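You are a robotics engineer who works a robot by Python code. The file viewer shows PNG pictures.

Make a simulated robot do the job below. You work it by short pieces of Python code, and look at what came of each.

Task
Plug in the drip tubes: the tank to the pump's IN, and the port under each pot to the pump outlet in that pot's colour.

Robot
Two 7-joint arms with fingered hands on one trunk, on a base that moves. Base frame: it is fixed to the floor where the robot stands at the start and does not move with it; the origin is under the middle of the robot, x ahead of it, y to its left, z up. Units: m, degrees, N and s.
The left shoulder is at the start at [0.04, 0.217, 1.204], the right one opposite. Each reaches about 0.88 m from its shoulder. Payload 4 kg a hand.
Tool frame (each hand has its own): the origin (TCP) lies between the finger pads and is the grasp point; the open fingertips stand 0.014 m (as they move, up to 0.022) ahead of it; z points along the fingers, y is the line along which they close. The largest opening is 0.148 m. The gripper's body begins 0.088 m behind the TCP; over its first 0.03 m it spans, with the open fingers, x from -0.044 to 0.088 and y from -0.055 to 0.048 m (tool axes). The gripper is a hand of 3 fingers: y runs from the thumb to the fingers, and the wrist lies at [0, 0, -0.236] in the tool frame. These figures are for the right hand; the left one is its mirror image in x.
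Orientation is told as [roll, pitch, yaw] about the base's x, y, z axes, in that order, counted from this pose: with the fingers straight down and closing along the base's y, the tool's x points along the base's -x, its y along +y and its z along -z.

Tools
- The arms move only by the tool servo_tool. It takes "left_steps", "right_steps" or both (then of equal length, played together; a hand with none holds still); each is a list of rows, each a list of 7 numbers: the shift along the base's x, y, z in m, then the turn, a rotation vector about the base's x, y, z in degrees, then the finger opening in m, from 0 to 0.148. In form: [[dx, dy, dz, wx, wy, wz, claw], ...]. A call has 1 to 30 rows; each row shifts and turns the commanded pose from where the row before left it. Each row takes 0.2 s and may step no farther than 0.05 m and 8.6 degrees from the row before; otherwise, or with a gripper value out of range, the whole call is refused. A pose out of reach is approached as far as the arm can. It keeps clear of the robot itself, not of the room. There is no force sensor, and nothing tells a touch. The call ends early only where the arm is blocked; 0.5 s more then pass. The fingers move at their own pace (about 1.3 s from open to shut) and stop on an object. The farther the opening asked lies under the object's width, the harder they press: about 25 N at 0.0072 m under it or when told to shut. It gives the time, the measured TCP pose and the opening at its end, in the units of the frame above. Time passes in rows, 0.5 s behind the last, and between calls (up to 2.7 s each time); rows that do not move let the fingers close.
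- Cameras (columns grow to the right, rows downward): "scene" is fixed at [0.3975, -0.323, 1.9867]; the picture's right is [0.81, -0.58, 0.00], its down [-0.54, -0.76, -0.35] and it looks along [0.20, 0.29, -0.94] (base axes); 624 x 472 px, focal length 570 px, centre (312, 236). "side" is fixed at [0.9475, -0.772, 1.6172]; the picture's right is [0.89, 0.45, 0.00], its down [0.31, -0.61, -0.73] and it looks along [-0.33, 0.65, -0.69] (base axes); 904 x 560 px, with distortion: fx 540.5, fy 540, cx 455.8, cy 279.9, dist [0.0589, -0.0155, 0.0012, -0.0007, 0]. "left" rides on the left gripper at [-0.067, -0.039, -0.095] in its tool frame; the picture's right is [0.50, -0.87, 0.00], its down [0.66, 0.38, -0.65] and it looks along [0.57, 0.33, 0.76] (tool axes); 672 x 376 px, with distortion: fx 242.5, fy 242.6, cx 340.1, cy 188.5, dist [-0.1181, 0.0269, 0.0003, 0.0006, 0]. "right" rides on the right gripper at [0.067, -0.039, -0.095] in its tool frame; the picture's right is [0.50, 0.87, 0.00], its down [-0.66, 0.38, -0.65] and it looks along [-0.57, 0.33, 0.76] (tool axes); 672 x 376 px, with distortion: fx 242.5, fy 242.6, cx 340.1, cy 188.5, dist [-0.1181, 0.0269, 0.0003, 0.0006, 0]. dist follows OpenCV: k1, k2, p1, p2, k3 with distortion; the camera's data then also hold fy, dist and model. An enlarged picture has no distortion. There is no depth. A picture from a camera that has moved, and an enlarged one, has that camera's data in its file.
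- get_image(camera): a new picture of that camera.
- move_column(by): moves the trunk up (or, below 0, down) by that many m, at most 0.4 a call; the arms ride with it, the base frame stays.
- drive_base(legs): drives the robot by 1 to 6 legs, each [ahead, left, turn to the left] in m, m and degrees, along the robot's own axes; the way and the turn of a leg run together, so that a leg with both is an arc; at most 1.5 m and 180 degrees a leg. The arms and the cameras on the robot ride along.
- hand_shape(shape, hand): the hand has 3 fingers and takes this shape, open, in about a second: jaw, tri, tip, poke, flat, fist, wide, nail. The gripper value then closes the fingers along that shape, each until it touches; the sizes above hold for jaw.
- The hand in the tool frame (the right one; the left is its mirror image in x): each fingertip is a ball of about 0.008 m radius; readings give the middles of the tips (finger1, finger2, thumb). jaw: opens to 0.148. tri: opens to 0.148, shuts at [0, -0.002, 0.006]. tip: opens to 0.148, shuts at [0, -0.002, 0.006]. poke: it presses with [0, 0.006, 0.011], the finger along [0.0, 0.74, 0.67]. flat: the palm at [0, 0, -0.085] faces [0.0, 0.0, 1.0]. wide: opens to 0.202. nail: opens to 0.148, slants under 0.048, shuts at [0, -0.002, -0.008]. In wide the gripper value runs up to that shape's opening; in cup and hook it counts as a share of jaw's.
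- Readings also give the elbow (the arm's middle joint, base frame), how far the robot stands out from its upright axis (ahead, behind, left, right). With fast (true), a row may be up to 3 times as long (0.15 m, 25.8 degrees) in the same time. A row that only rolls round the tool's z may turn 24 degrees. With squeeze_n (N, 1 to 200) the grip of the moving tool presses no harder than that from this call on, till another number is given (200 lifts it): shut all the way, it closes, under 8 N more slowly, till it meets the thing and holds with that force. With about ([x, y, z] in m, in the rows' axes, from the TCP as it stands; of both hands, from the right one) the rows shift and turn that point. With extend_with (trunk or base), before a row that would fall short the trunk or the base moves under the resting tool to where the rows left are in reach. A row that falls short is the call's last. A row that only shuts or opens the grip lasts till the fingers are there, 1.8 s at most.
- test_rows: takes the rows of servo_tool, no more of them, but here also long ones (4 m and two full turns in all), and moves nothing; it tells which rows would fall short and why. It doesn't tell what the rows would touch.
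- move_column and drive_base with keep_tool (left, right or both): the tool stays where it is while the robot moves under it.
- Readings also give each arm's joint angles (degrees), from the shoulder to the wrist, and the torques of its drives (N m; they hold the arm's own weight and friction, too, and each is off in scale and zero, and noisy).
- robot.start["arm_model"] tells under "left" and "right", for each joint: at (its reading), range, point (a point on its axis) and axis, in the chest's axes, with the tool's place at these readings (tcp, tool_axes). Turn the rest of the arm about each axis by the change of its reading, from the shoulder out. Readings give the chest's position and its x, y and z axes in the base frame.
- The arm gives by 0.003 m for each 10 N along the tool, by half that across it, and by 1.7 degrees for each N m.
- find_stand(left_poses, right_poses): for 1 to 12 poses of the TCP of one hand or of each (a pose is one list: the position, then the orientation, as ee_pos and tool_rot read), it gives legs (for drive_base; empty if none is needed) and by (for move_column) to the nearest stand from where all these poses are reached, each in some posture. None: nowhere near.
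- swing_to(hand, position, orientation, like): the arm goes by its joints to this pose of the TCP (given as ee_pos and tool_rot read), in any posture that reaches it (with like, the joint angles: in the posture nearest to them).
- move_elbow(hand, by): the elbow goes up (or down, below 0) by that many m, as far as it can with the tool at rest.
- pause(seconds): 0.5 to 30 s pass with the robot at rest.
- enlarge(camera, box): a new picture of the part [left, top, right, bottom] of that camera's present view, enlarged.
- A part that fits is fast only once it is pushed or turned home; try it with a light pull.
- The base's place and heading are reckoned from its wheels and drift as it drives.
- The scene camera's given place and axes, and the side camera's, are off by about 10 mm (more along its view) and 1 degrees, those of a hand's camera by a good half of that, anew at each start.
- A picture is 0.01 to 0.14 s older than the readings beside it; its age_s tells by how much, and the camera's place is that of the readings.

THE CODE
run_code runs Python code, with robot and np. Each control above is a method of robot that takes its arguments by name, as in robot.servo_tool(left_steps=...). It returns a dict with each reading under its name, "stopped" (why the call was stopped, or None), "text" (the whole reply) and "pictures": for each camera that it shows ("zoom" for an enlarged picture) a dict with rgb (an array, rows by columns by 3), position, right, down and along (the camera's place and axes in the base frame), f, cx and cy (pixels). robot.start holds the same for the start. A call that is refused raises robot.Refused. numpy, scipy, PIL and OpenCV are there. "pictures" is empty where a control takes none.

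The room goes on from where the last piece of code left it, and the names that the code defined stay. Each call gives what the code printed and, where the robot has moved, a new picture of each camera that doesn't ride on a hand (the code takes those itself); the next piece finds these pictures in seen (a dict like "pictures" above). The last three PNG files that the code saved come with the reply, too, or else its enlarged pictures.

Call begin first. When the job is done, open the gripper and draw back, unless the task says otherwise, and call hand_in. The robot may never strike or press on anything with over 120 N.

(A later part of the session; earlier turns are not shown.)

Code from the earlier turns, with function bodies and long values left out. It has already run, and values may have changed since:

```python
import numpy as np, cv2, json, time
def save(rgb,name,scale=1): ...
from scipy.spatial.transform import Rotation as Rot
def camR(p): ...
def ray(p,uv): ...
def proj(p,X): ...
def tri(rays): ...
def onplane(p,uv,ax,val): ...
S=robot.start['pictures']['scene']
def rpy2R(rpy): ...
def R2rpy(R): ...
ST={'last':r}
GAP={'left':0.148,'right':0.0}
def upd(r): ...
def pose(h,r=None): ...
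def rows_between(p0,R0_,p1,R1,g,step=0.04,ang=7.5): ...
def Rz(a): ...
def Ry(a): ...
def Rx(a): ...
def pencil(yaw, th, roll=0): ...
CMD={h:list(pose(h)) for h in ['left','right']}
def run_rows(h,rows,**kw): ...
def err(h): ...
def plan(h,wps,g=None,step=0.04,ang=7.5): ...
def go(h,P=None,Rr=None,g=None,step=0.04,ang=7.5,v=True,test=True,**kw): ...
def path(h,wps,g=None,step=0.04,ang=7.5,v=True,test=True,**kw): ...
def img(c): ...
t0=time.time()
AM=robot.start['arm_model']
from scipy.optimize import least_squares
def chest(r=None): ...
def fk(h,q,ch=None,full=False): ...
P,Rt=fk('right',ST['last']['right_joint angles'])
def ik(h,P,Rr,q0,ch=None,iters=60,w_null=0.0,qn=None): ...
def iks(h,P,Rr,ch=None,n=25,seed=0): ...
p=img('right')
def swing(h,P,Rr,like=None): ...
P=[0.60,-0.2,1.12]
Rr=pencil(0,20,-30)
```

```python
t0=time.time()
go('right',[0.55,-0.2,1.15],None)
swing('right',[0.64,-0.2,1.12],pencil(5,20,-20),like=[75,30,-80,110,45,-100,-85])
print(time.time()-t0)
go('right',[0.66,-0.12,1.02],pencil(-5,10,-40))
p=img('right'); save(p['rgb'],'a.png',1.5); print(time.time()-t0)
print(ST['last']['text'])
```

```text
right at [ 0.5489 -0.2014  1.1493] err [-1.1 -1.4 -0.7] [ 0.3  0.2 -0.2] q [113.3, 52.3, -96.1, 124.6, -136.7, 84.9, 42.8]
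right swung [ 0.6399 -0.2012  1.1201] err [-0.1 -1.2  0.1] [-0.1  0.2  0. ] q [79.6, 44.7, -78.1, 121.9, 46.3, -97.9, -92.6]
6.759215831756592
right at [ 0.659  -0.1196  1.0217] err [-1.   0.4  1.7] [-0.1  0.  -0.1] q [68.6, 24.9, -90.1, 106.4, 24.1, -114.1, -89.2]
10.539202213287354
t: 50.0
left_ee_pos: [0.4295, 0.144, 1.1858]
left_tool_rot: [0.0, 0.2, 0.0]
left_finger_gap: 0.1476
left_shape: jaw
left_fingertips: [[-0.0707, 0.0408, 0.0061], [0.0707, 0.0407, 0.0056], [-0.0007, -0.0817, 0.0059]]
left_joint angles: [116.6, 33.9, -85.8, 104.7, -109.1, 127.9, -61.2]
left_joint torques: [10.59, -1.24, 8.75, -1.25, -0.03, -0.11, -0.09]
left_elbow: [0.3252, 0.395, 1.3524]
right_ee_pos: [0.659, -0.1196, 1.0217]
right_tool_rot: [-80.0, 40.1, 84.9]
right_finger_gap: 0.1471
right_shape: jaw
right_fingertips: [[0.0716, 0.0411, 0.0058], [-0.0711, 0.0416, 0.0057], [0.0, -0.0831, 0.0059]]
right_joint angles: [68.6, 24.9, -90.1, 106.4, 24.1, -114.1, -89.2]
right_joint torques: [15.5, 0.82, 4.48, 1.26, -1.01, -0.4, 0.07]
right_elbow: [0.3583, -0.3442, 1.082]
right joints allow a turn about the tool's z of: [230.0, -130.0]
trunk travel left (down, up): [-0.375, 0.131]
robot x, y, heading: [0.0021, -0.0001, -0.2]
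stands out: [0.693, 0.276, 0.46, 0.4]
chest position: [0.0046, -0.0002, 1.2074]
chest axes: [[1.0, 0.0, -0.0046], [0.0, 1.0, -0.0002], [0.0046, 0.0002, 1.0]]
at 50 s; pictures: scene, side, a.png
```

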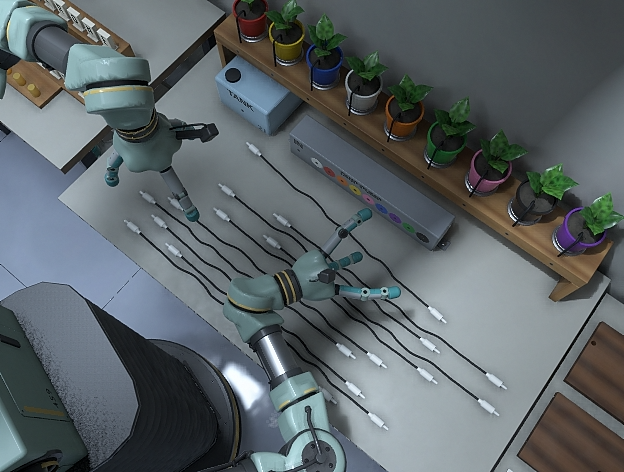

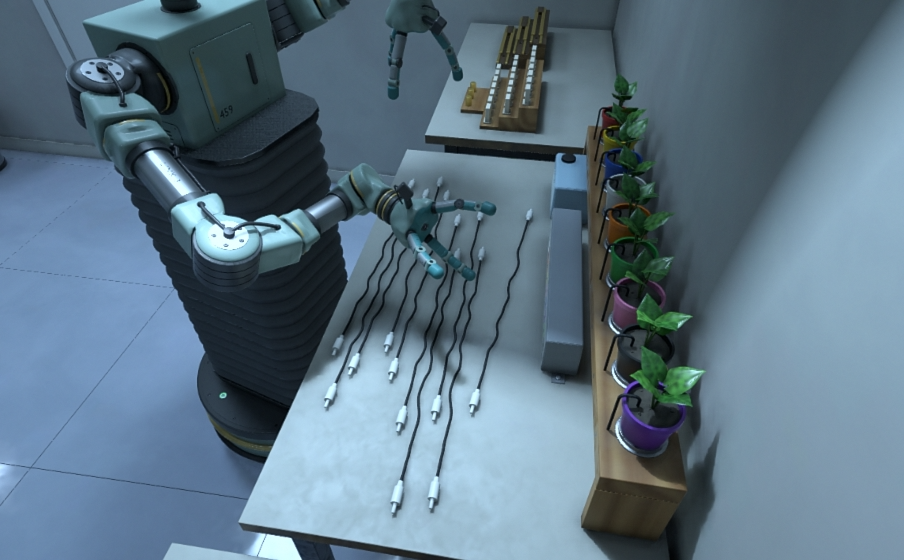

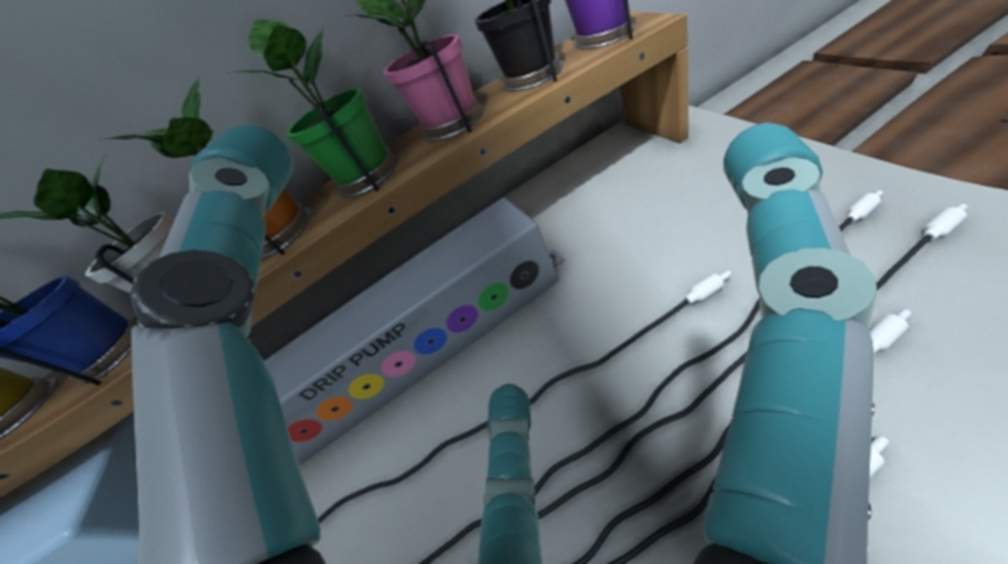

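```python
V1=p
go('right',[0.62,0.03,1.0],pencil(5,5,-60))
V2=img('right'); save(V2['rgb'],'a.png',1.5)
```

```text
right at [0.6188 0.0319 0.9981] err [-1.2  1.9 -1.9] [-0.  0.  0.] q [70.0, 8.9, -102.3, 100.9, 19.6, -116.8, -100.1]
at 52 s; pictures: scene, side, a.png
```

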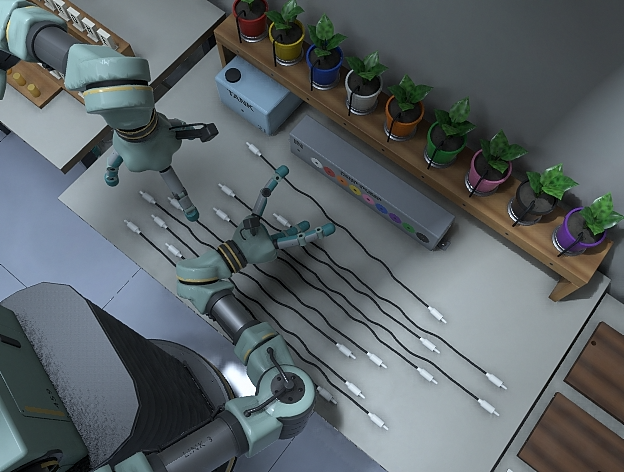

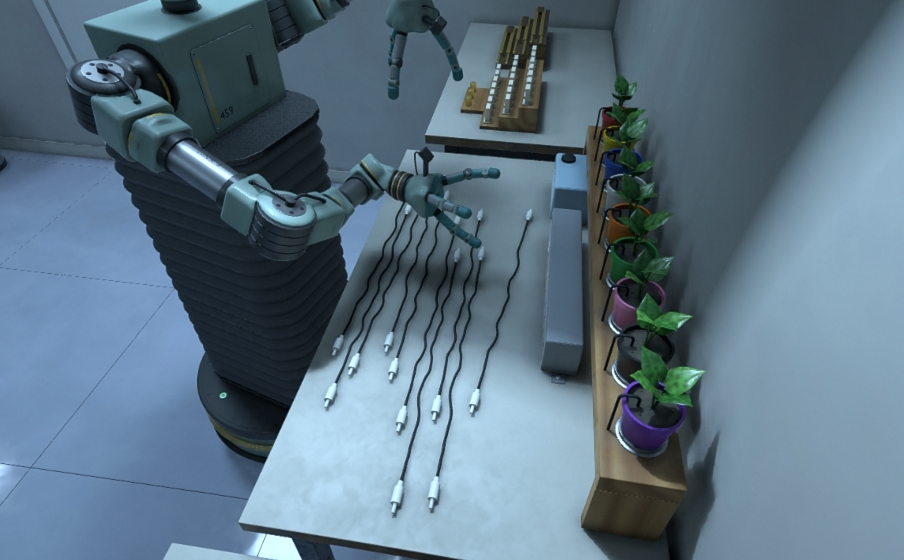

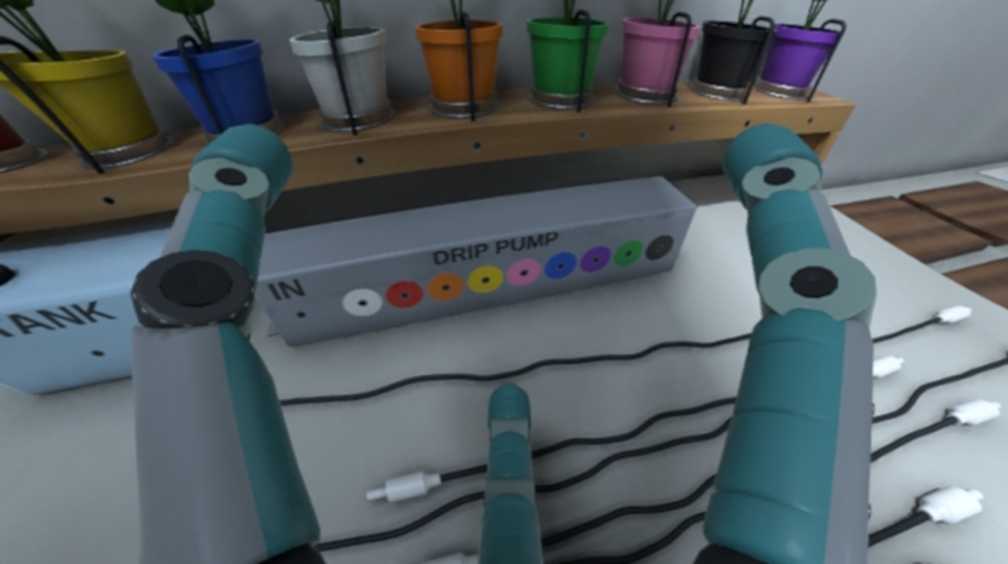

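```python
a={'p_black':(524,274),'p_green':(493,296),'p_purple':(462,319),'p_blue':(430,341),'p_pink':(398,364),'p_yellow':(366,386),'p_orange':(334,408),'p_red':(304,431),'s_purple':(641,57),'s_pink':(482,151),'s_green':(391,210),'s_orange':(297,274),'s_yellow':(3,475)}
b={'p_black':(660,247),'p_green':(629,253),'p_purple':(596,259),'p_blue':(561,266),'p_pink':(524,272),'p_yellow':(485,280),'p_orange':(445,287),'p_red':(404,295),'s_purple':(810,121),'s_pink':(672,128),'s_green':(582,135),'s_orange':(477,146),'s_yellow':(109,200)}
PT={}
for k in a:
    X,e=tri([ray(V1,np.array(a[k])/1.5),ray(V2,np.array(b[k])/1.5)]); PT[k]=X; print(k,X,np.round(e,4))
def zoom(c,X,base=None,half=56):
    base=base or img(c); H,W=base['rgb'].shape[:2]
    uv=proj(base,X)[0]; hh=half*H/W
    x0=np.clip(uv[0]-half,0,W-2*half); y0=np.clip(uv[1]-hh,0,H-2*hh)
    return robot.enlarge(camera=c,box=[float(x0),float(y0),float(x0+2*half),float(y0+2*hh)])['pictures']['zoom']
t0=time.time()
z1=zoom('right',PT['p_yellow'],V2); z2=zoom('right',PT['s_orange'],V2)
z3=robot.enlarge(camera='right',box=[220,295,332,358])['pictures']['zoom']
z4=robot.enlarge(camera='right',box=[10,200,122,263])['pictures']['zoom']
print(time.time()-t0, {k:v for k,v in z1.items() if k!='rgb'}, {k:v for k,v in V2.items() if k!='rgb'})
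save(np.vstack([np.hstack([z1['rgb'],z2['rgb']]),np.hstack([z3['rgb'],z4['rgb']])]),'a.png')
```

```text
p_black [ 0.8137 -0.1172  0.8632] [0.0002 0.0002]
p_green [ 0.8032 -0.0828  0.8633] [0.0002 0.0002]
p_purple [ 0.7927 -0.0487  0.8631] [0.0003 0.0003]
p_blue [ 0.7833 -0.0144  0.8624] [0.0001 0.0001]
p_pink [0.7731 0.02   0.8628] [0.0004 0.0004]
p_yellow [0.7642 0.055  0.8613] [0. 0.]
p_orange [0.7542 0.0895 0.8618] [0. 0.]
p_red [0.7437 0.1237 0.8611] [0.0006 0.0006]
s_purple [ 0.9417 -0.3155  0.9565] [0.0003 0.0003]
s_pink [ 0.8882 -0.1274  0.9567] [0.0003 0.0003]
s_green [ 0.8616 -0.0326  0.956 ] [0.0001 0.0001]
s_orange [0.8326 0.0625 0.9562] [0.0002 0.0002]
s_yellow [0.7503 0.349  0.9561] [0.0005 0.0005]
3.9090211391448975 {'position': array([0.5268, 0.0301, 1.0822]), 'right': array([ 0.0127, -0.9999,  0.0022]), 'down': array([-0.6861, -0.0104, -0.7274]), 'along': array([ 0.7274,  0.0076, -0.6862]), 'f': 1439.8, 'cx': 437.3, 'cy': 200.0, 'age_s': 0.111} {'position': array([0.5268, 0.0301, 1.0822]), 'right': array([ 0.0127, -0.9999,  0.0022]), 'down': array([-0.6861, -0.0104, -0.7274]), 'along': array([ 0.7274,  0.0076, -0.6862]), 'f': 242.5, 'cx': 340.1, 'cy': 188.5, 'fy': 242.6, 'dist': array([-0.1181,  0.0269,  0.0003,  0.0006,  0.    ]), 'model': 'radial', 'age_s': 0.111}
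at 52 s; pictures: a.png
```

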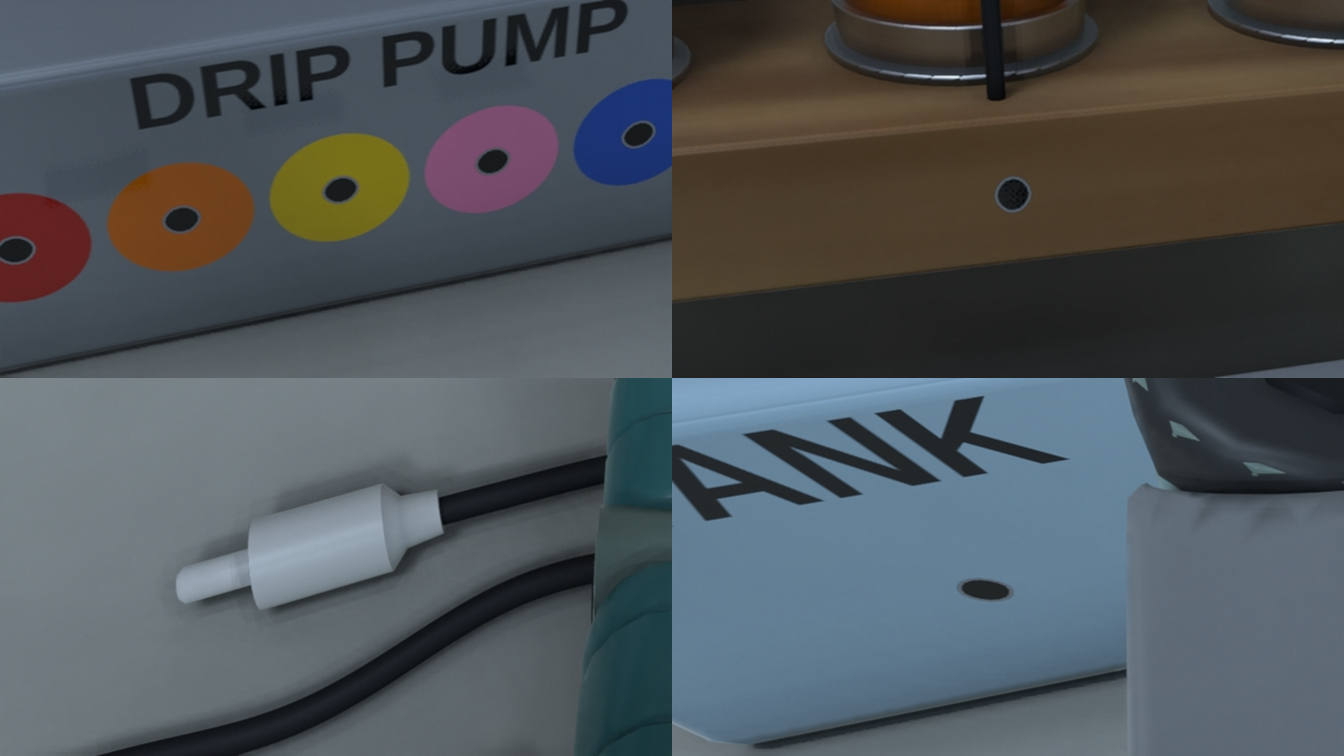

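```python
PUMP=['white','red','orange','yellow','pink','blue','purple','green','black']
POTS=['red','yellow','blue','white','orange','green','pink','black','purple']
HEAD=16.1
def UV(head=None):
    a=np.radians(HEAD if head is None else head); return np.array([np.cos(a),np.sin(a),0]),np.array([-np.sin(a),np.cos(a),0])
U,V=UV(); Z=np.array([0,0,1.])
PT['p_white']=PT['p_red']+0.036*V
for i,k in enumerate(POTS):
    if 's_'+k not in PT: PT['s_'+k]=PT['s_orange']+(4-i)*0.099*V
def hit_face(p,uv,X0):
    o,v=ray(p,uv); return o+v*((X0-o)@U)/(v@U)
PT['p_IN']=hit_face(V2,np.array([301,314])/1.5,PT['p_red'])
PT['tank']=onplane(V2,np.array([97,353])/1.5,2,0.862)
print(PT['p_IN'],PT['tank'])
def ortho(R): u,s,vt=np.linalg.svd(R); return u@vt
COR={c:np.zeros(6) for c in ['left','right','scene','side']}
def cor(c,p,x=None):
    x=COR[c] if x is None else x
    R=ortho(camR(p)); R2=R@Rot.from_rotvec(x[3:]).as_matrix()
    q=dict(p); q['position']=np.array(p['position'])+R@x[:3]; q['right'],q['down'],q['along']=R2.T
    return q
def rectify(p,X0,ax,ay,half,res):
    n=int(round(half/res)); g=np.arange(-n,n+1)*res
    gx,gy=np.meshgrid(g,g); Xs=X0+gx.reshape(-1,1)*ax+gy.reshape(-1,1)*ay
    uv=proj(p,Xs).astype(np.float32)
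    return cv2.remap(p['rgb'],uv[:,0].reshape(gx.shape),uv[:,1].reshape(gx.shape),cv2.INTER_LINEAR,borderMode=cv2.BORDER_REPLICATE),n
def find_hole(pc,X0,search=0.008,res=0.00015):
    im,n=rectify(pc,X0,-V,-Z,search+0.006,res)
    g=im.astype(np.float32).max(2)
    m=int(0.0048/res); yy,xx=np.mgrid[-m:m+1,-m:m+1]*res; rr=np.hypot(xx,yy)
    disc=(rr<0.0031).astype(np.float32); ring=((rr>0.0036)&(rr<0.0041)).astype(np.float32)
    T=ring/ring.sum()-disc/disc.sum()
    lg=np.log(g+8)
    sc=cv2.matchTemplate(lg,T.astype(np.float32),cv2.TM_CCORR)
    iy,ix=np.unravel_index(sc.argmax(),sc.shape)
    # refine by centroid of the near-maximum
    w=np.clip(sc-0.9*sc.max(),0,None); Y,Xx=np.mgrid[:sc.shape[0],:sc.shape[1]]; w[np.hypot(Y-iy,Xx-ix)>10]=0
    if w.sum()<=0: return X0,0,im,(n,n)
    cx,cy=(w*Xx).sum()/w.sum()+m,(w*Y).sum()/w.sum()+m
    # all-round contrast
    an=np.linspace(0,2*np.pi,24,endpoint=False)
    def samp(r): return cv2.remap(lg,(cx+r/res*np.cos(an)).astype(np.float32)[None],(cy+r/res*np.sin(an)).astype(np.float32)[None],cv2.INTER_LINEAR)[0]
    q=np.min(np.maximum(samp(0.0037),samp(0.004))-samp(0.0024))
    return X0-V*(cx-n)*res-Z*(cy-n)*res,q,im,(cx,cy)
OBS=[]; VIEWS=[]
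def meta(p): return {k:v for k,v in p.items() if k!='rgb'}
def observe(c,names=None,half=75,search=0.008,qmin=0.15,store=True):
    base=img(c); bc=cor(c,base); H,W=base['rgb'].shape[:2]; tiles=[]; pat=[]; vid=len(VIEWS); out={}
    if store: VIEWS.append((c,meta(base)))
    for k in (names or PT):
        X=PT[k]; d=(X-bc['position'])@camR(bc)
        if d[2]<0.03 or abs(d[0]/d[2])>1.6 or abs(d[1]/d[2])>1.0: continue
        uv=proj(bc,X)[0]
        if not(8<uv[0]<W-8 and 8<uv[1]<H-8): continue
        z=None
        for t in tiles:
            u=proj(cor(c,t),X)[0]; mgn=t['f']*0.012/d[2]
            if mgn<u[0]<W-mgn and mgn<u[1]<H-mgn: z=t
        if z is None: z=zoom(c,X,bc,half); tiles.append(z)
        zc=cor(c,z); Xh,q,im,cc=find_hole(zc,X,search)
        im=im.copy(); cv2.circle(im,(int(cc[0]*16),int(cc[1]*16)),int(0.0045/0.00015*16),(0,255,0) if q>qmin else (255,0,0),1,cv2.LINE_AA,4)
        im=cv2.resize(im,(110,110),interpolation=cv2.INTER_AREA); cv2.putText(im,k,(2,10),0,0.38,(255,255,255)); pat.append(im)
        if q>qmin:
            dd=(Xh-zc['position'])@camR(zc); out[k]=Xh
            if store: OBS.append((vid,k,dd[:2]/dd[2]))
    return pat,out
def sheet(rows,name):
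    n=max(len(r) for r in rows); h,w=rows[0][0].shape[:2]; n=min(n,12); L=[]
    for r in rows:
        for i in range(0,len(r),n):
            x=r[i:i+n]; L.append(np.hstack(x+[np.zeros((h,w,3),np.uint8)]*(n-len(x))))
    save(np.vstack(L),name)
t0=time.time(); pat,o=observe('right'); print(time.time()-t0); sheet([pat],'a.png')
```

```text
[0.7195 0.2074 0.862 ] [0.672  0.3685 0.862 ]
11.661826133728027
at 52 s; pictures: a.png
```

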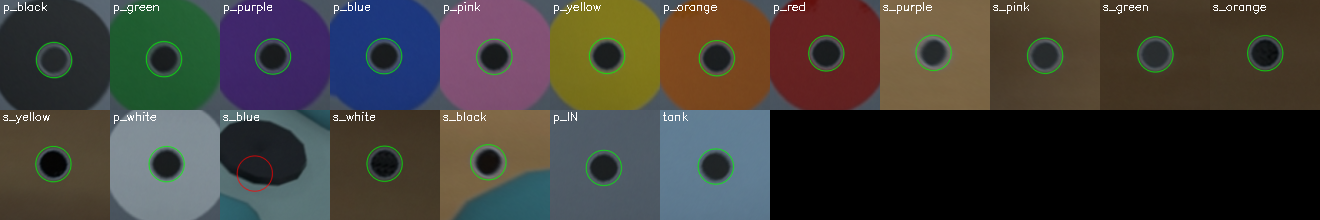

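```python
ORG=np.array([0.7731,0.02,0])
def Wp(u,v,z): return ORG+u*U+v*V+z*Z
def Tp(X): X=np.array(X)-ORG; return np.stack([X@U,X@V,X@Z],-1)
for k in PT: print(k,Tp(PT[k]),end='; ')
print()
pats=[]
for (u,v,z),(yw,th,ro) in [((-0.13,-0.05,0.97),(0,15,-20)),((-0.12,-0.2,0.99),(16,10,-70)),((-0.10,-0.33,1.03),(5,15,-40)),((-0.16,-0.25,1.05),(10,25,10)),((-0.17,-0.1,1.05),(25,0,-90))]:
    try:
        go('right',Wp(u,v,z),pencil(yw,th,ro))
    except RuntimeError: continue
    pat,o=observe('right'); pats.append(pat)
sheet(pats,'a.png')
```

```text
p_black [ 0.001  -0.1431  0.8632]; p_green [ 0.0004 -0.1072  0.8633]; p_purple [-0.0002 -0.0714  0.8631]; p_blue [ 0.0003 -0.0359  0.8624]; p_pink [0.     0.     0.8628]; p_yellow [0.0012 0.0361 0.8613]; p_orange [0.0011 0.072  0.8618]; p_red [0.0005 0.1078 0.8611]; s_purple [ 0.0689 -0.3691  0.9565]; s_pink [ 0.0697 -0.1735  0.9567]; s_green [ 0.0704 -0.0751  0.956 ]; s_orange [0.069  0.0243 0.9562]; s_yellow [0.0694 0.3224 0.9561]; p_white [0.0005 0.1438 0.8611]; s_red [0.069  0.4203 0.9562]; s_blue [0.069  0.2223 0.9562]; s_white [0.069  0.1233 0.9562]; s_black [ 0.069  -0.2727  0.9562]; p_IN [0.0005 0.195  0.862 ]; tank [-0.0005  0.3629  0.862 ]; 
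right at [ 0.6616 -0.0639  0.9704] err [-0.5  0.2  0.4] [-0.  -0.3  0.1] q [64.1, 20.1, -87.7, 101.1, 20.8, -103.7, -77.2]
right at [ 0.7145 -0.205   0.9909] err [1.2 0.4 0.9] [0.1 0.1 0.2] q [84.2, 38.6, -119.4, 96.2, -8.0, -69.0, -105.3]
right at [ 0.7693 -0.3237  1.0297] err [ 0.8  1.1 -0.3] [-0.1 -0.1  0.2] q [89.3, 44.2, -112.6, 85.4, 7.8, -52.5, -95.6]
right at [ 0.6912 -0.2648  1.0498] err [ 2.5 -0.2 -0.2] [ 0.1 -0.1 -0.1] q [93.9, 55.2, -105.2, 103.2, 35.1, -38.9, -83.8]
right at [ 0.6373 -0.1236  1.049 ] err [-0.2 -0.4 -1. ] [ 0.  -0.1 -0.1] q [91.0, 41.8, -124.3, 112.8, -19.5, -66.3, -123.6]
at 64 s; pictures: scene, side, a.png
```

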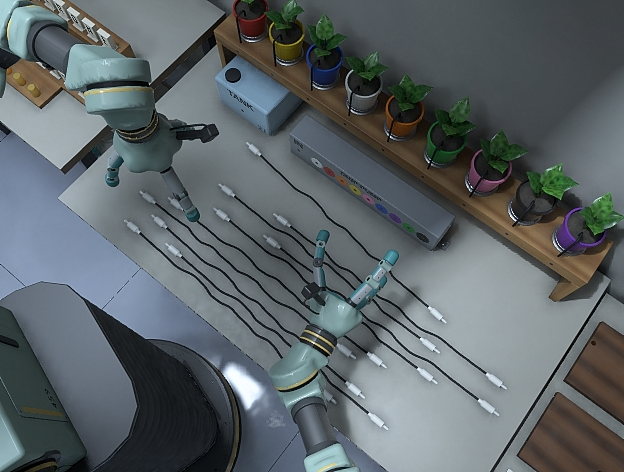

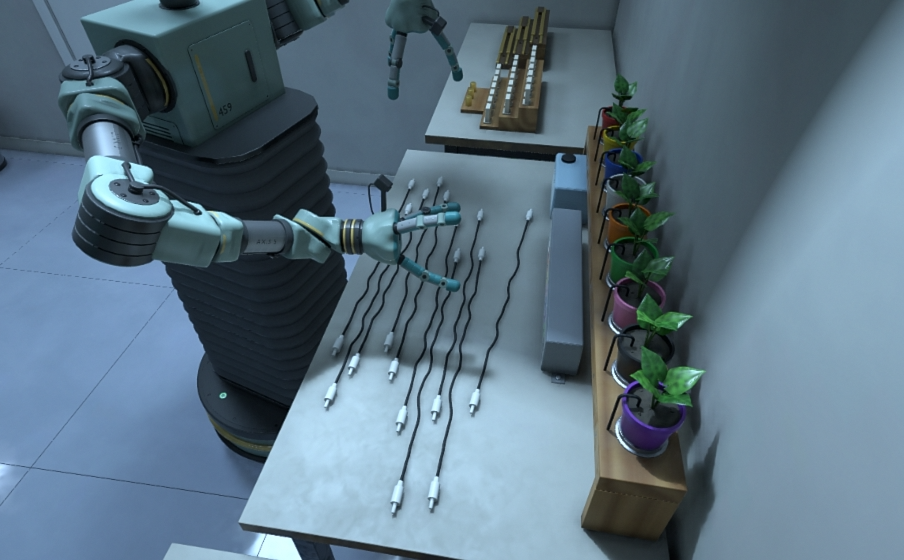

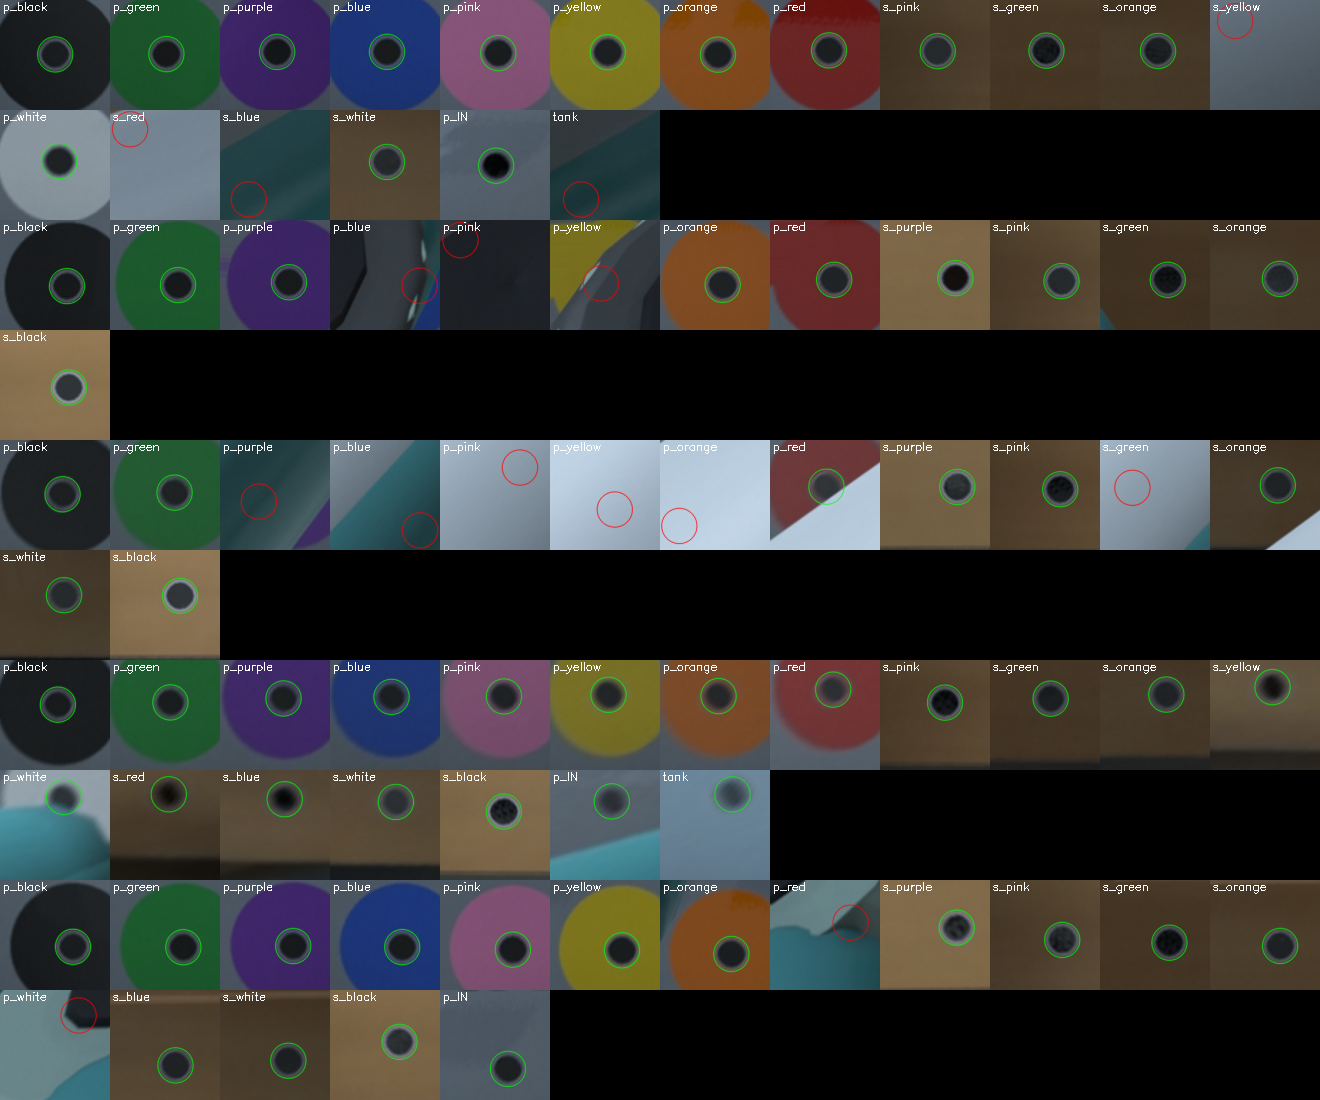

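```python
go('right',Wp(-0.2,-0.3,1.08),pencil(10,30,0))
go('left',[0.45,0.22,1.2],None)
swing('left',Wp(-0.12,0.25,1.12),pencil(20,20,20),like=[75,30,-80,110,45,-100,-85])
pats=[]
for (u,v,z),(yw,th,ro) in [((-0.12,0.3,1.0),(16,8,60)),((-0.13,0.18,0.97),(25,15,20)),((-0.12,0.42,1.02),(20,15,30)),((-0.16,0.3,1.05),(16,25,-10)),((-0.15,0.15,1.04),(5,0,90)),((-0.11,0.05,1.0),(0,15,50))]:
    try:
        go('left',Wp(u,v,z),pencil(yw,th,ro))
    except RuntimeError: continue
    pat,o=observe('left',search=0.012); pats.append([cv2.resize(x,(80,80),interpolation=cv2.INTER_AREA) for x in pat])
sheet(pats,'a.png')
```

```text
right at [ 0.663  -0.3239  1.0795] err [-1.1 -0.2 -0.5] [ 0.1  0.1 -0.1] q [104.0, 61.2, -111.8, 105.7, 51.4, -41.8, -103.9]
left at [0.4497 0.2219 1.205 ] err [-0.3  1.9  5. ] [ 0.1  0.  -0. ] q [122.6, 42.0, -93.2, 99.0, -110.8, 131.3, -78.1]
left swung [0.5893 0.2261 1.1194] err [ 0.8 -0.8 -0.6] [ 0.1  0.1 -0.1] q [103.2, 33.4, -108.4, 125.4, 83.9, -140.8, -32.2]
left at [0.5742 0.2757 0.9999] err [-0.4  0.7 -0.1] [0.1 0.3 0.2] q [88.7, 35.9, -130.4, 123.0, 51.1, -144.8, -55.1]
left at [0.5977 0.1579 0.9695] err [-0.6  1.  -0.5] [ 0.3 -0.1  0. ] q [64.8, 20.8, -91.4, 107.9, 60.5, -158.7, -31.4]
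left at [0.5402 0.3904 1.0207] err [-1.1  0.2  0.7] [-0.1  0.2 -0.2] q [88.8, 61.6, -117.3, 132.4, 36.3, -119.1, -58.0]
left at [0.5362 0.2643 1.0512] err [0.  0.4 1.2] [-0.1  0.3  0. ] q [88.7, 54.2, -100.5, 140.5, 55.1, -116.4, -30.4]
left at [0.5873 0.1223 1.0402] err [-0.1 -0.2  0.2] [0.2 0.1 0.2] q [93.8, 21.3, -129.3, 123.8, 46.2, -139.9, -91.2]
left at [0.6515 0.0352 1.0016] err [-2.  -2.3  1.6] [ 0.2  0.3 -0. ] q [81.6, 10.3, -108.2, 98.9, 44.7, -123.6, -77.8]
at 89 s; pictures: scene, side, a.png
```

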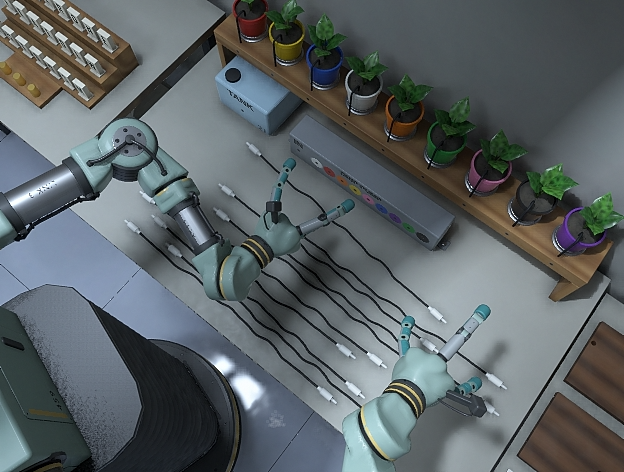

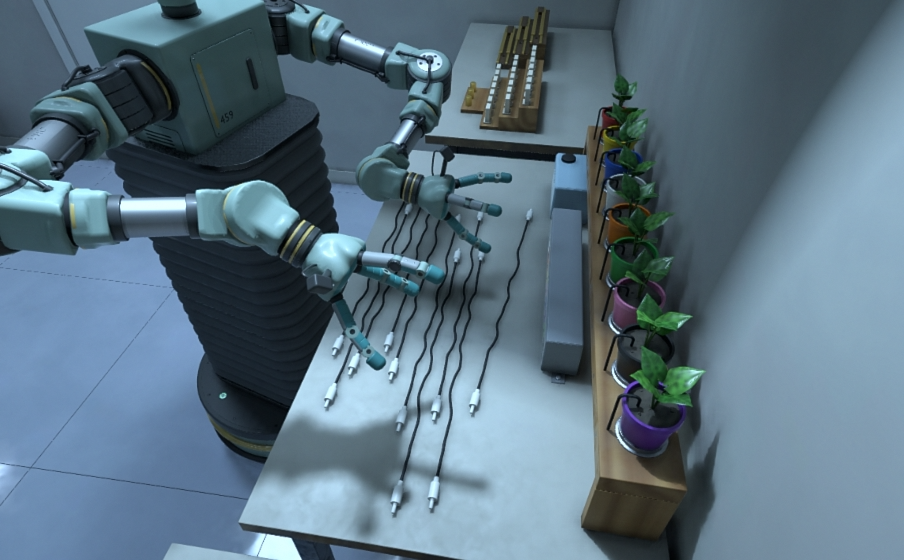

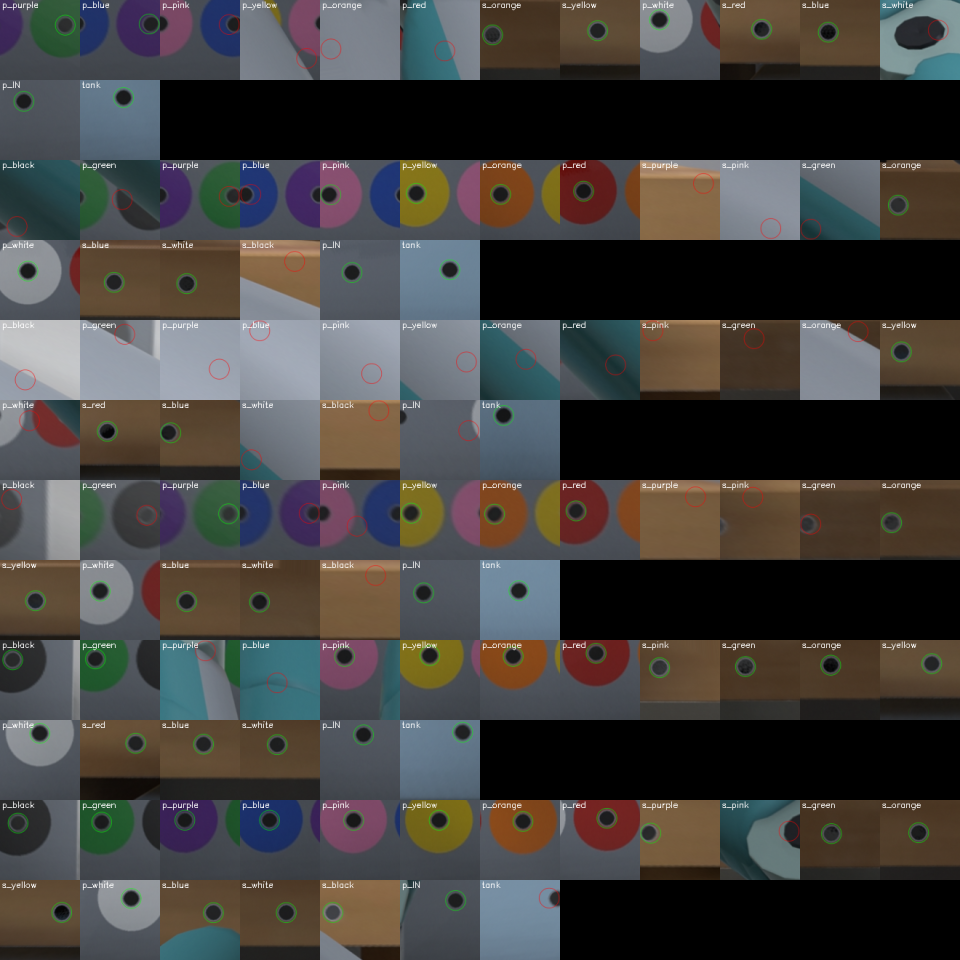

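```python
def ba(obs,sp=0.0005,sr=np.radians(0.12),so=0.0004,loss='cauchy'):
    names=list(PT); nv=len(VIEWS); cams=['left','right']
    Rv=np.array([ortho(camR(m)) for c,m in VIEWS]); Pv=np.array([m['position'] for c,m in VIEWS]); ci=np.array([cams.index(c) for c,m in VIEWS])
    vi=np.array([o[0] for o in obs]); pi=np.array([names.index(o[1]) for o in obs]); xy=np.array([o[2] for o in obs])
    def unpack(x): return x[:12].reshape(2,6),x[12:12+3*len(names)].reshape(-1,3),x[12+3*len(names):].reshape(nv,6)
    def res_obs(x):
        m,X,dv=unpack(x)
        Rc=Rv@Rot.from_rotvec(m[ci,3:]).as_matrix(); Pc=Pv+np.einsum('nij,nj->ni',Rv,m[ci,:3])
        Rc=Rot.from_rotvec(dv[:,3:]).as_matrix()@Rc; Pc=Pc+dv[:,:3]
        d=np.einsum('nji,nj->ni',Rc[vi],X[pi]-Pc[vi]); return d[:,:2]/d[:,2:]-xy
    def f(x):
        m,X,dv=unpack(x); r=res_obs(x)/so
        if loss=='cauchy': n=np.linalg.norm(r,axis=1,keepdims=True)+1e-9; r=r/n*np.sqrt(9*np.log1p(n*n/9))
        return np.r_[r.ravel(),(dv[:,:3]/sp).ravel(),(dv[:,3:]/sr).ravel(),(m[:,:3]/0.008).ravel(),(m[:,3:]/0.015).ravel()]
    x0=np.r_[COR['left'],COR['right'],np.array([PT[k] for k in names]).ravel(),np.zeros(6*nv)]
    s=least_squares(f,x0,x_scale=0.001,max_nfev=60)
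    m,X,dv=unpack(s.x); cov=np.linalg.inv(s.jac.T@s.jac)
    return m,dict(zip(names,X)),dv,res_obs(s.x),np.sqrt(np.diag(cov))
bad={(6,'p_purple'),(6,'p_blue'),(9,'p_purple')}
obs=[o for o in OBS if (o[0],o[1]) not in bad]
m,X,dv,rs,sd=ba(obs,so=0.002)
COR['left'],COR['right']=m; PT.update(X)
n=np.linalg.norm(rs,axis=1); print([(o[0],o[1],round(e,4)) for o,e in zip(obs,n) if e>0.002])
obs=[o for o,e in zip(obs,n) if e<0.002]
m,X,dv,rs,sd=ba(obs); COR['left'],COR['right']=m; PT.update(X)
print('rms',np.sqrt((rs**2).mean())); print(m[:,:3]*1000,np.degrees(m[:,3:])); print('sd',sd[:15])
print(np.c_[dv[:,:3]*1000,np.degrees(dv[:,3:])].round(2))
for k in PT: print(k,Tp(PT[k]))
```

```text
[]
rms 0.00015285240283099364
[[ 0.6638  2.5264 -7.6253]
 [-0.4728 -1.3089 -0.3306]] [[-0.4273  0.3492 -0.0622]
 [ 0.1945  0.2642  0.1912]]
sd [0.0005 0.0007 0.0011 0.0014 0.0012 0.0014 0.0005 0.0006 0.0011 0.0013 0.0012 0.0014 0.001  0.0005 0.0005]
[[ 0.71  0.3  -1.07 -0.04  0.02  0.02]
 [ 0.34  0.14 -0.23  0.08  0.07  0.01]
 [-0.35  0.66  0.54 -0.03  0.03  0.  ]
 [-0.43 -0.07 -0.62 -0.14 -0.06  0.06]
 [-0.27 -0.71  0.18 -0.31 -0.15  0.1 ]
 [-0.04 -0.03  0.78  0.46  0.16 -0.09]
 [ 0.22  0.84 -0.41 -0.11 -0.07  0.05]
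 [-0.87 -0.49  0.68 -0.1  -0.11 -0.03]
 [-0.46 -0.18 -0.11 -0.02  0.16  0.04]
 [-0.02 -0.24  0.12  0.08 -0.08 -0.06]
 [ 0.94 -0.32 -0.14 -0.02  0.02 -0.08]
 [ 0.24  0.08  0.28  0.16 -0.01  0.06]]
p_black [ 0.0039 -0.1461  0.8613]
p_green [ 0.0038 -0.11    0.8612]
p_purple [ 0.0039 -0.074   0.8612]
p_blue [ 0.0039 -0.038   0.8612]
p_pink [ 0.0038 -0.002   0.8613]
p_yellow [0.0039 0.0341 0.8611]
p_orange [0.0038 0.0701 0.8611]
p_red [0.0039 0.1062 0.8611]
s_purple [ 0.0733 -0.3779  0.9569]
s_pink [ 0.0738 -0.178   0.9565]
s_green [ 0.0738 -0.0779  0.9564]
s_orange [0.0738 0.0222 0.9562]
s_yellow [0.0739 0.3224 0.9561]
p_white [0.0038 0.1422 0.8611]
s_red [0.0736 0.4224 0.9562]
s_blue [0.0737 0.2222 0.9562]
s_white [0.0738 0.1222 0.9562]
s_black [ 0.0737 -0.278   0.9566]
p_IN [0.0039 0.1942 0.861 ]
tank [0.0039 0.3623 0.861 ]
at 89 s; pictures: none, as the robot has not moved
```

```python
ORG=PT['p_pink']*np.array([1,1,0])
PORT={k:Tp(PT[k]) for k in PT}
go('left',Wp(-0.16,0.33,1.0),pencil(16,25,30))
zs=dict(meta(S)); zs.update(f=1034.8,cx=279.3,cy=428.4)
pk={'p_IN':(254,272),'p_white':(288,296),'p_orange':(334,328),'p_pink':(381,362),'p_black':(480,431),'tank':(152,201),'s_yellow':(207,136),'s_blue':(273,180),'s_orange':(408,272),'s_pink':(555,372)}
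def fitcam(c,items,prior=(0.015,0.025),so=0.0005):
    def f(x): return np.r_[np.concatenate([(proj(cor(c,p,x),X)[0]-uv)/p['f']/so for p,X,uv in items]),x[:3]/prior[0],x[3:]/prior[1]]
    s=least_squares(f,COR[c],x_scale=0.001); COR[c]=s.x
    print(c,s.x[:3]*1000,np.degrees(s.x[3:]),'rms',np.sqrt((s.fun[:-6]**2).mean())*so)
fitcam('scene',[(zs,PT[k],np.array(v)) for k,v in pk.items()])
pat,o=observe('scene',half=52,store=False,qmin=0.05)
Sc=cor('scene',S)
items_s=[(S,PT[k],proj(Sc,o[k])[0]) for k in o]
fitcam('scene',items_s,so=0.0002)
sheet([pat],'a.png')
L1=img('left'); R1=img('right'); save(np.vstack([L1['rgb'],R1['rgb']]),'b.png',1.5)
```

```text
left at [0.5298 0.2922 1.0012] err [-2.3  0.3  1.2] [0.3 0.2 0.1] q [64.8, 46.5, -84.9, 133.8, 64.2, -151.9, -51.6]
scene [-22.184    4.7789 -22.8273] [-0.2547  0.4332  0.032 ] rms 0.0004496614660678947
scene [-12.8917   5.5348 -21.7065] [-0.2142  0.0219 -0.0242] rms 5.476597036150295e-05
at 91 s; pictures: scene, side, a.png, b.png
```

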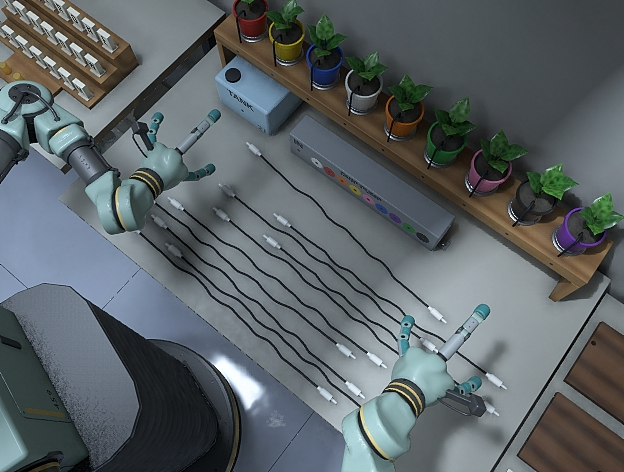

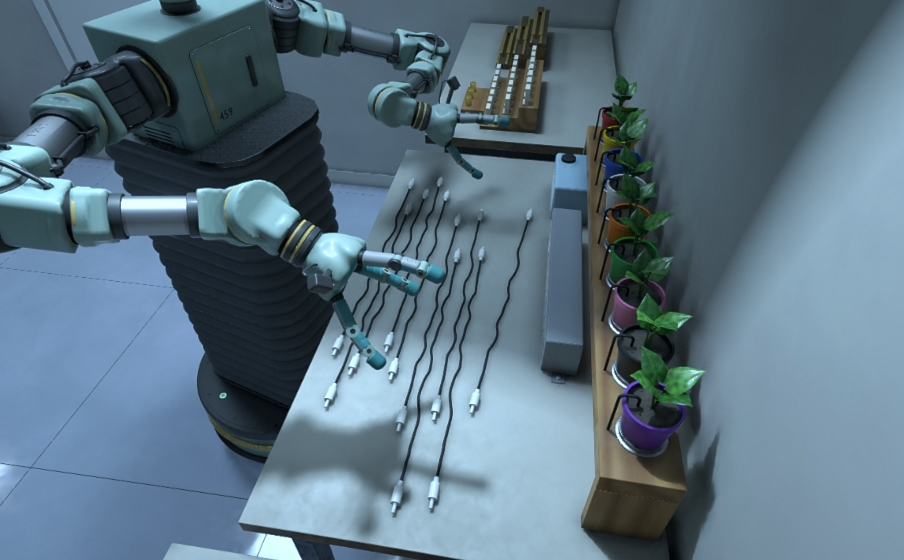

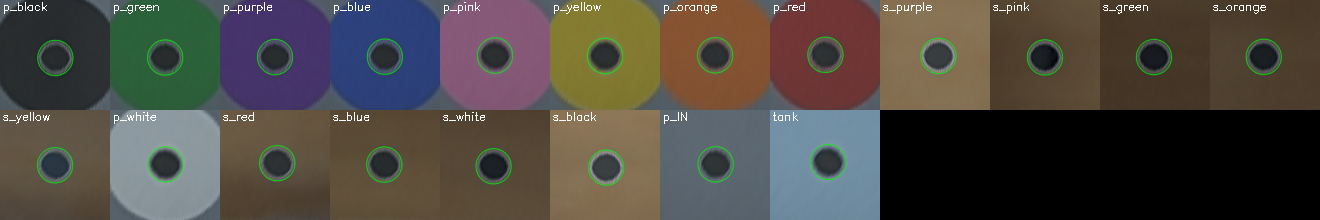

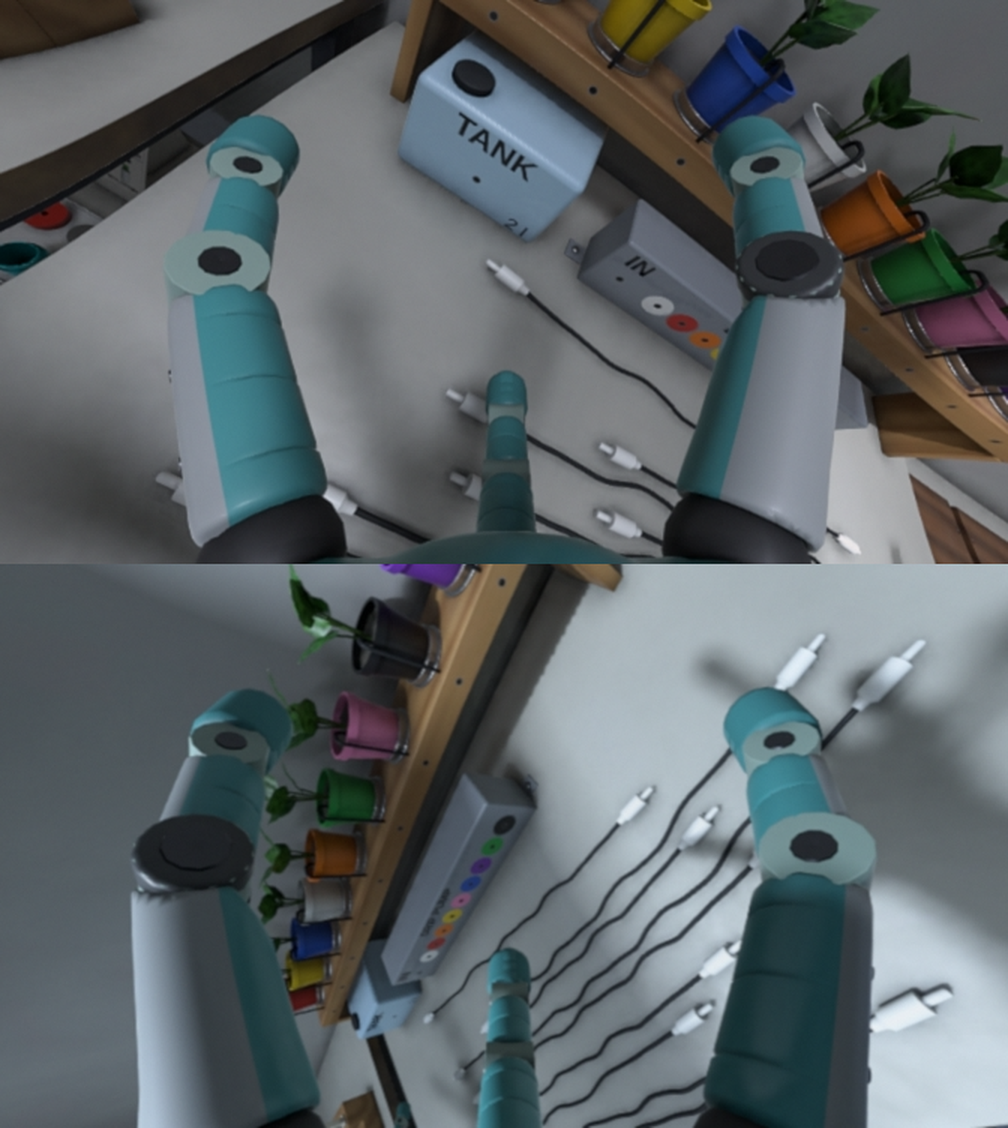

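```python
def rectgrid(p,X0,ax,ay,half,res,tick=0.01):
    im,n=rectify(p,X0,ax,ay,half,res); im=im.copy(); m=int(half/tick)
    for i in range(-m,m+1):
        c=int(round(n+i*tick/res))
        cv2.line(im,(c,0),(c,8),(255,255,0),1); cv2.line(im,(0,c),(8,c),(255,255,0),1)
        cv2.putText(im,str(int(round(i*tick*1000))),(c-8,20),0,0.35,(255,255,0)); cv2.putText(im,str(int(round(i*tick*1000))),(10,c+4),0,0.35,(255,255,0))
        for j in range(-m,m+1): cv2.circle(im,(c,int(round(n+j*tick/res))),1,(255,0,0),-1)
    return im
A=[]
for k in ['p_IN','tank','s_blue']:
    z=cor('left',zoom('left',PT[k],cor('left',L1),90)); A.append(rectgrid(z,PT[k],-V,-Z,0.06,0.0003))
save(np.hstack(A),'a.png')
X=onplane(cor('left',L1),np.array([508,277])/1.5,2,0.833)
zl=cor('left',zoom('left',X,cor('left',L1))); zs_=cor('scene',zoom('scene',X,cor('scene',S),52))
X2=onplane(cor('left',L1),np.array([622,456])/1.5,2,0.833); zl2=cor('left',zoom('left',X2,cor('left',L1)))
save(np.hstack([rectgrid(zl,X,-V,-U,0.04,0.0002),rectgrid(zs_,X,-V,-U,0.04,0.0002),rectgrid(zl2,X2,-V,-U,0.04,0.0002)]),'b.png')
print(Tp(X),Tp(X2))
```

```text
[-0.0496  0.2924  0.833 ] [-0.1454  0.127   0.833 ]
at 91 s; pictures: a.png, b.png
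```

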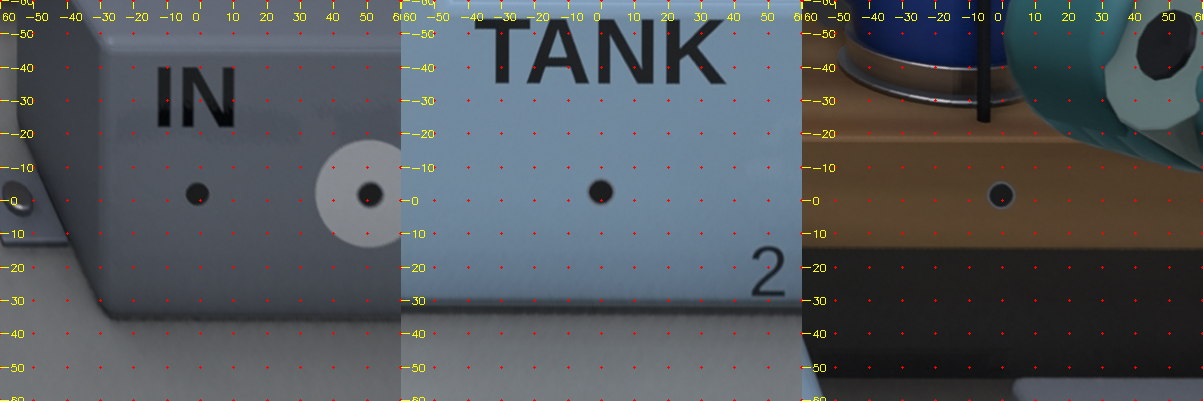

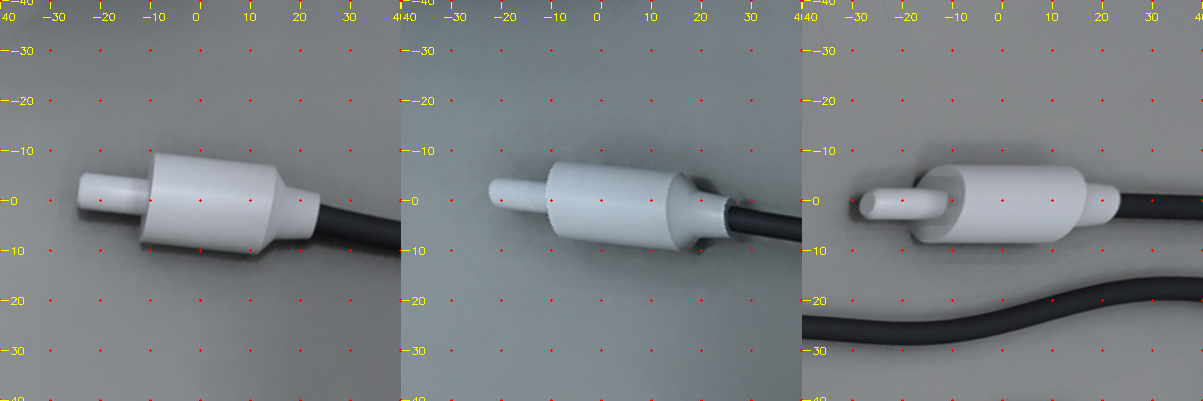

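```python
TZ=0.8255
P=Wp(-0.17,-0.2,1.1)
cpos=cor('scene',S)['position']; x=cpos-(P-0.04*U); x/=np.linalg.norm(x); z=U-(U@x)*x; z/=np.linalg.norm(z); Rr=np.c_[x,np.cross(z,x),z]
go('right',P,Rr)
def grip(h,g,n=1,**kw): return run_rows(h,[[0,0,0,0,0,0,g]]*n,**kw)
A=[]
for sh,g in [('jaw',0.03),('jaw',0.015),('tip',0.015),('nail',0.03),('nail',0.015),('poke',0.0)]:
    if ST['last']['right_shape']!=sh: upd(robot.hand_shape(shape=sh,hand='right'))
    grip('right',g); upd(robot.pause(seconds=1.0))
    p,R=pose('right'); c=p-0.04*R[:,2]
    z=cor('scene',zoom('scene',c,cor('scene',S),70))
    im=rectgrid(z,c,R[:,2],R[:,1]*-1,0.07,0.00032)
    for t in ST['last']['right_fingertips']: cv2.circle(im,(int(219+(t[2]+0.04)/0.00032),int(219-t[1]/0.00032)),25,(255,255,255),1)
    A.append(im); print(sh,g,ST['last']['right_finger_gap'],ST['last']['right_fingertips'])
save(np.vstack([np.hstack(A[:3]),np.hstack(A[3:])]),'a.png')
```

```text
right at [ 0.6697 -0.2202  1.0999] err [ 0.3 -0.1 -0.1] [0.  0.2 0.2] q [87.4, 48.4, -119.4, 104.6, -31.9, -73.6, -110.6]
jaw 0.03 0.0311 [[0.0194, 0.011, 0.0063], [-0.0199, 0.0105, 0.0051], [0.0002, -0.0231, 0.0062]]
jaw 0.015 0.0144 [[0.0124, 0.0077, 0.0063], [-0.0132, 0.0063, 0.0055], [0.0001, -0.0148, 0.0058]]
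tip 0.015 0.0148 [[0.0126, 0.0085, 0.0063], [-0.0131, 0.0075, 0.0052], [-0.0005, -0.0162, 0.0061]]
nail 0.03 0.0298 [[0.0206, 0.0118, -0.008], [-0.0201, 0.0112, -0.0082], [0.0001, -0.0228, -0.0078]]
nail 0.015 0.0152 [[0.013, 0.0075, -0.0076], [-0.0137, 0.0074, -0.0094], [0.0009, -0.0155, -0.0082]]
poke 0.0 0.0001 [[0.0169, 0.0103, -0.0314], [-0.0165, 0.0091, -0.0318], [-0.0001, 0.0001, 0.0056]]
at 116 s; pictures: scene, side, a.png
```

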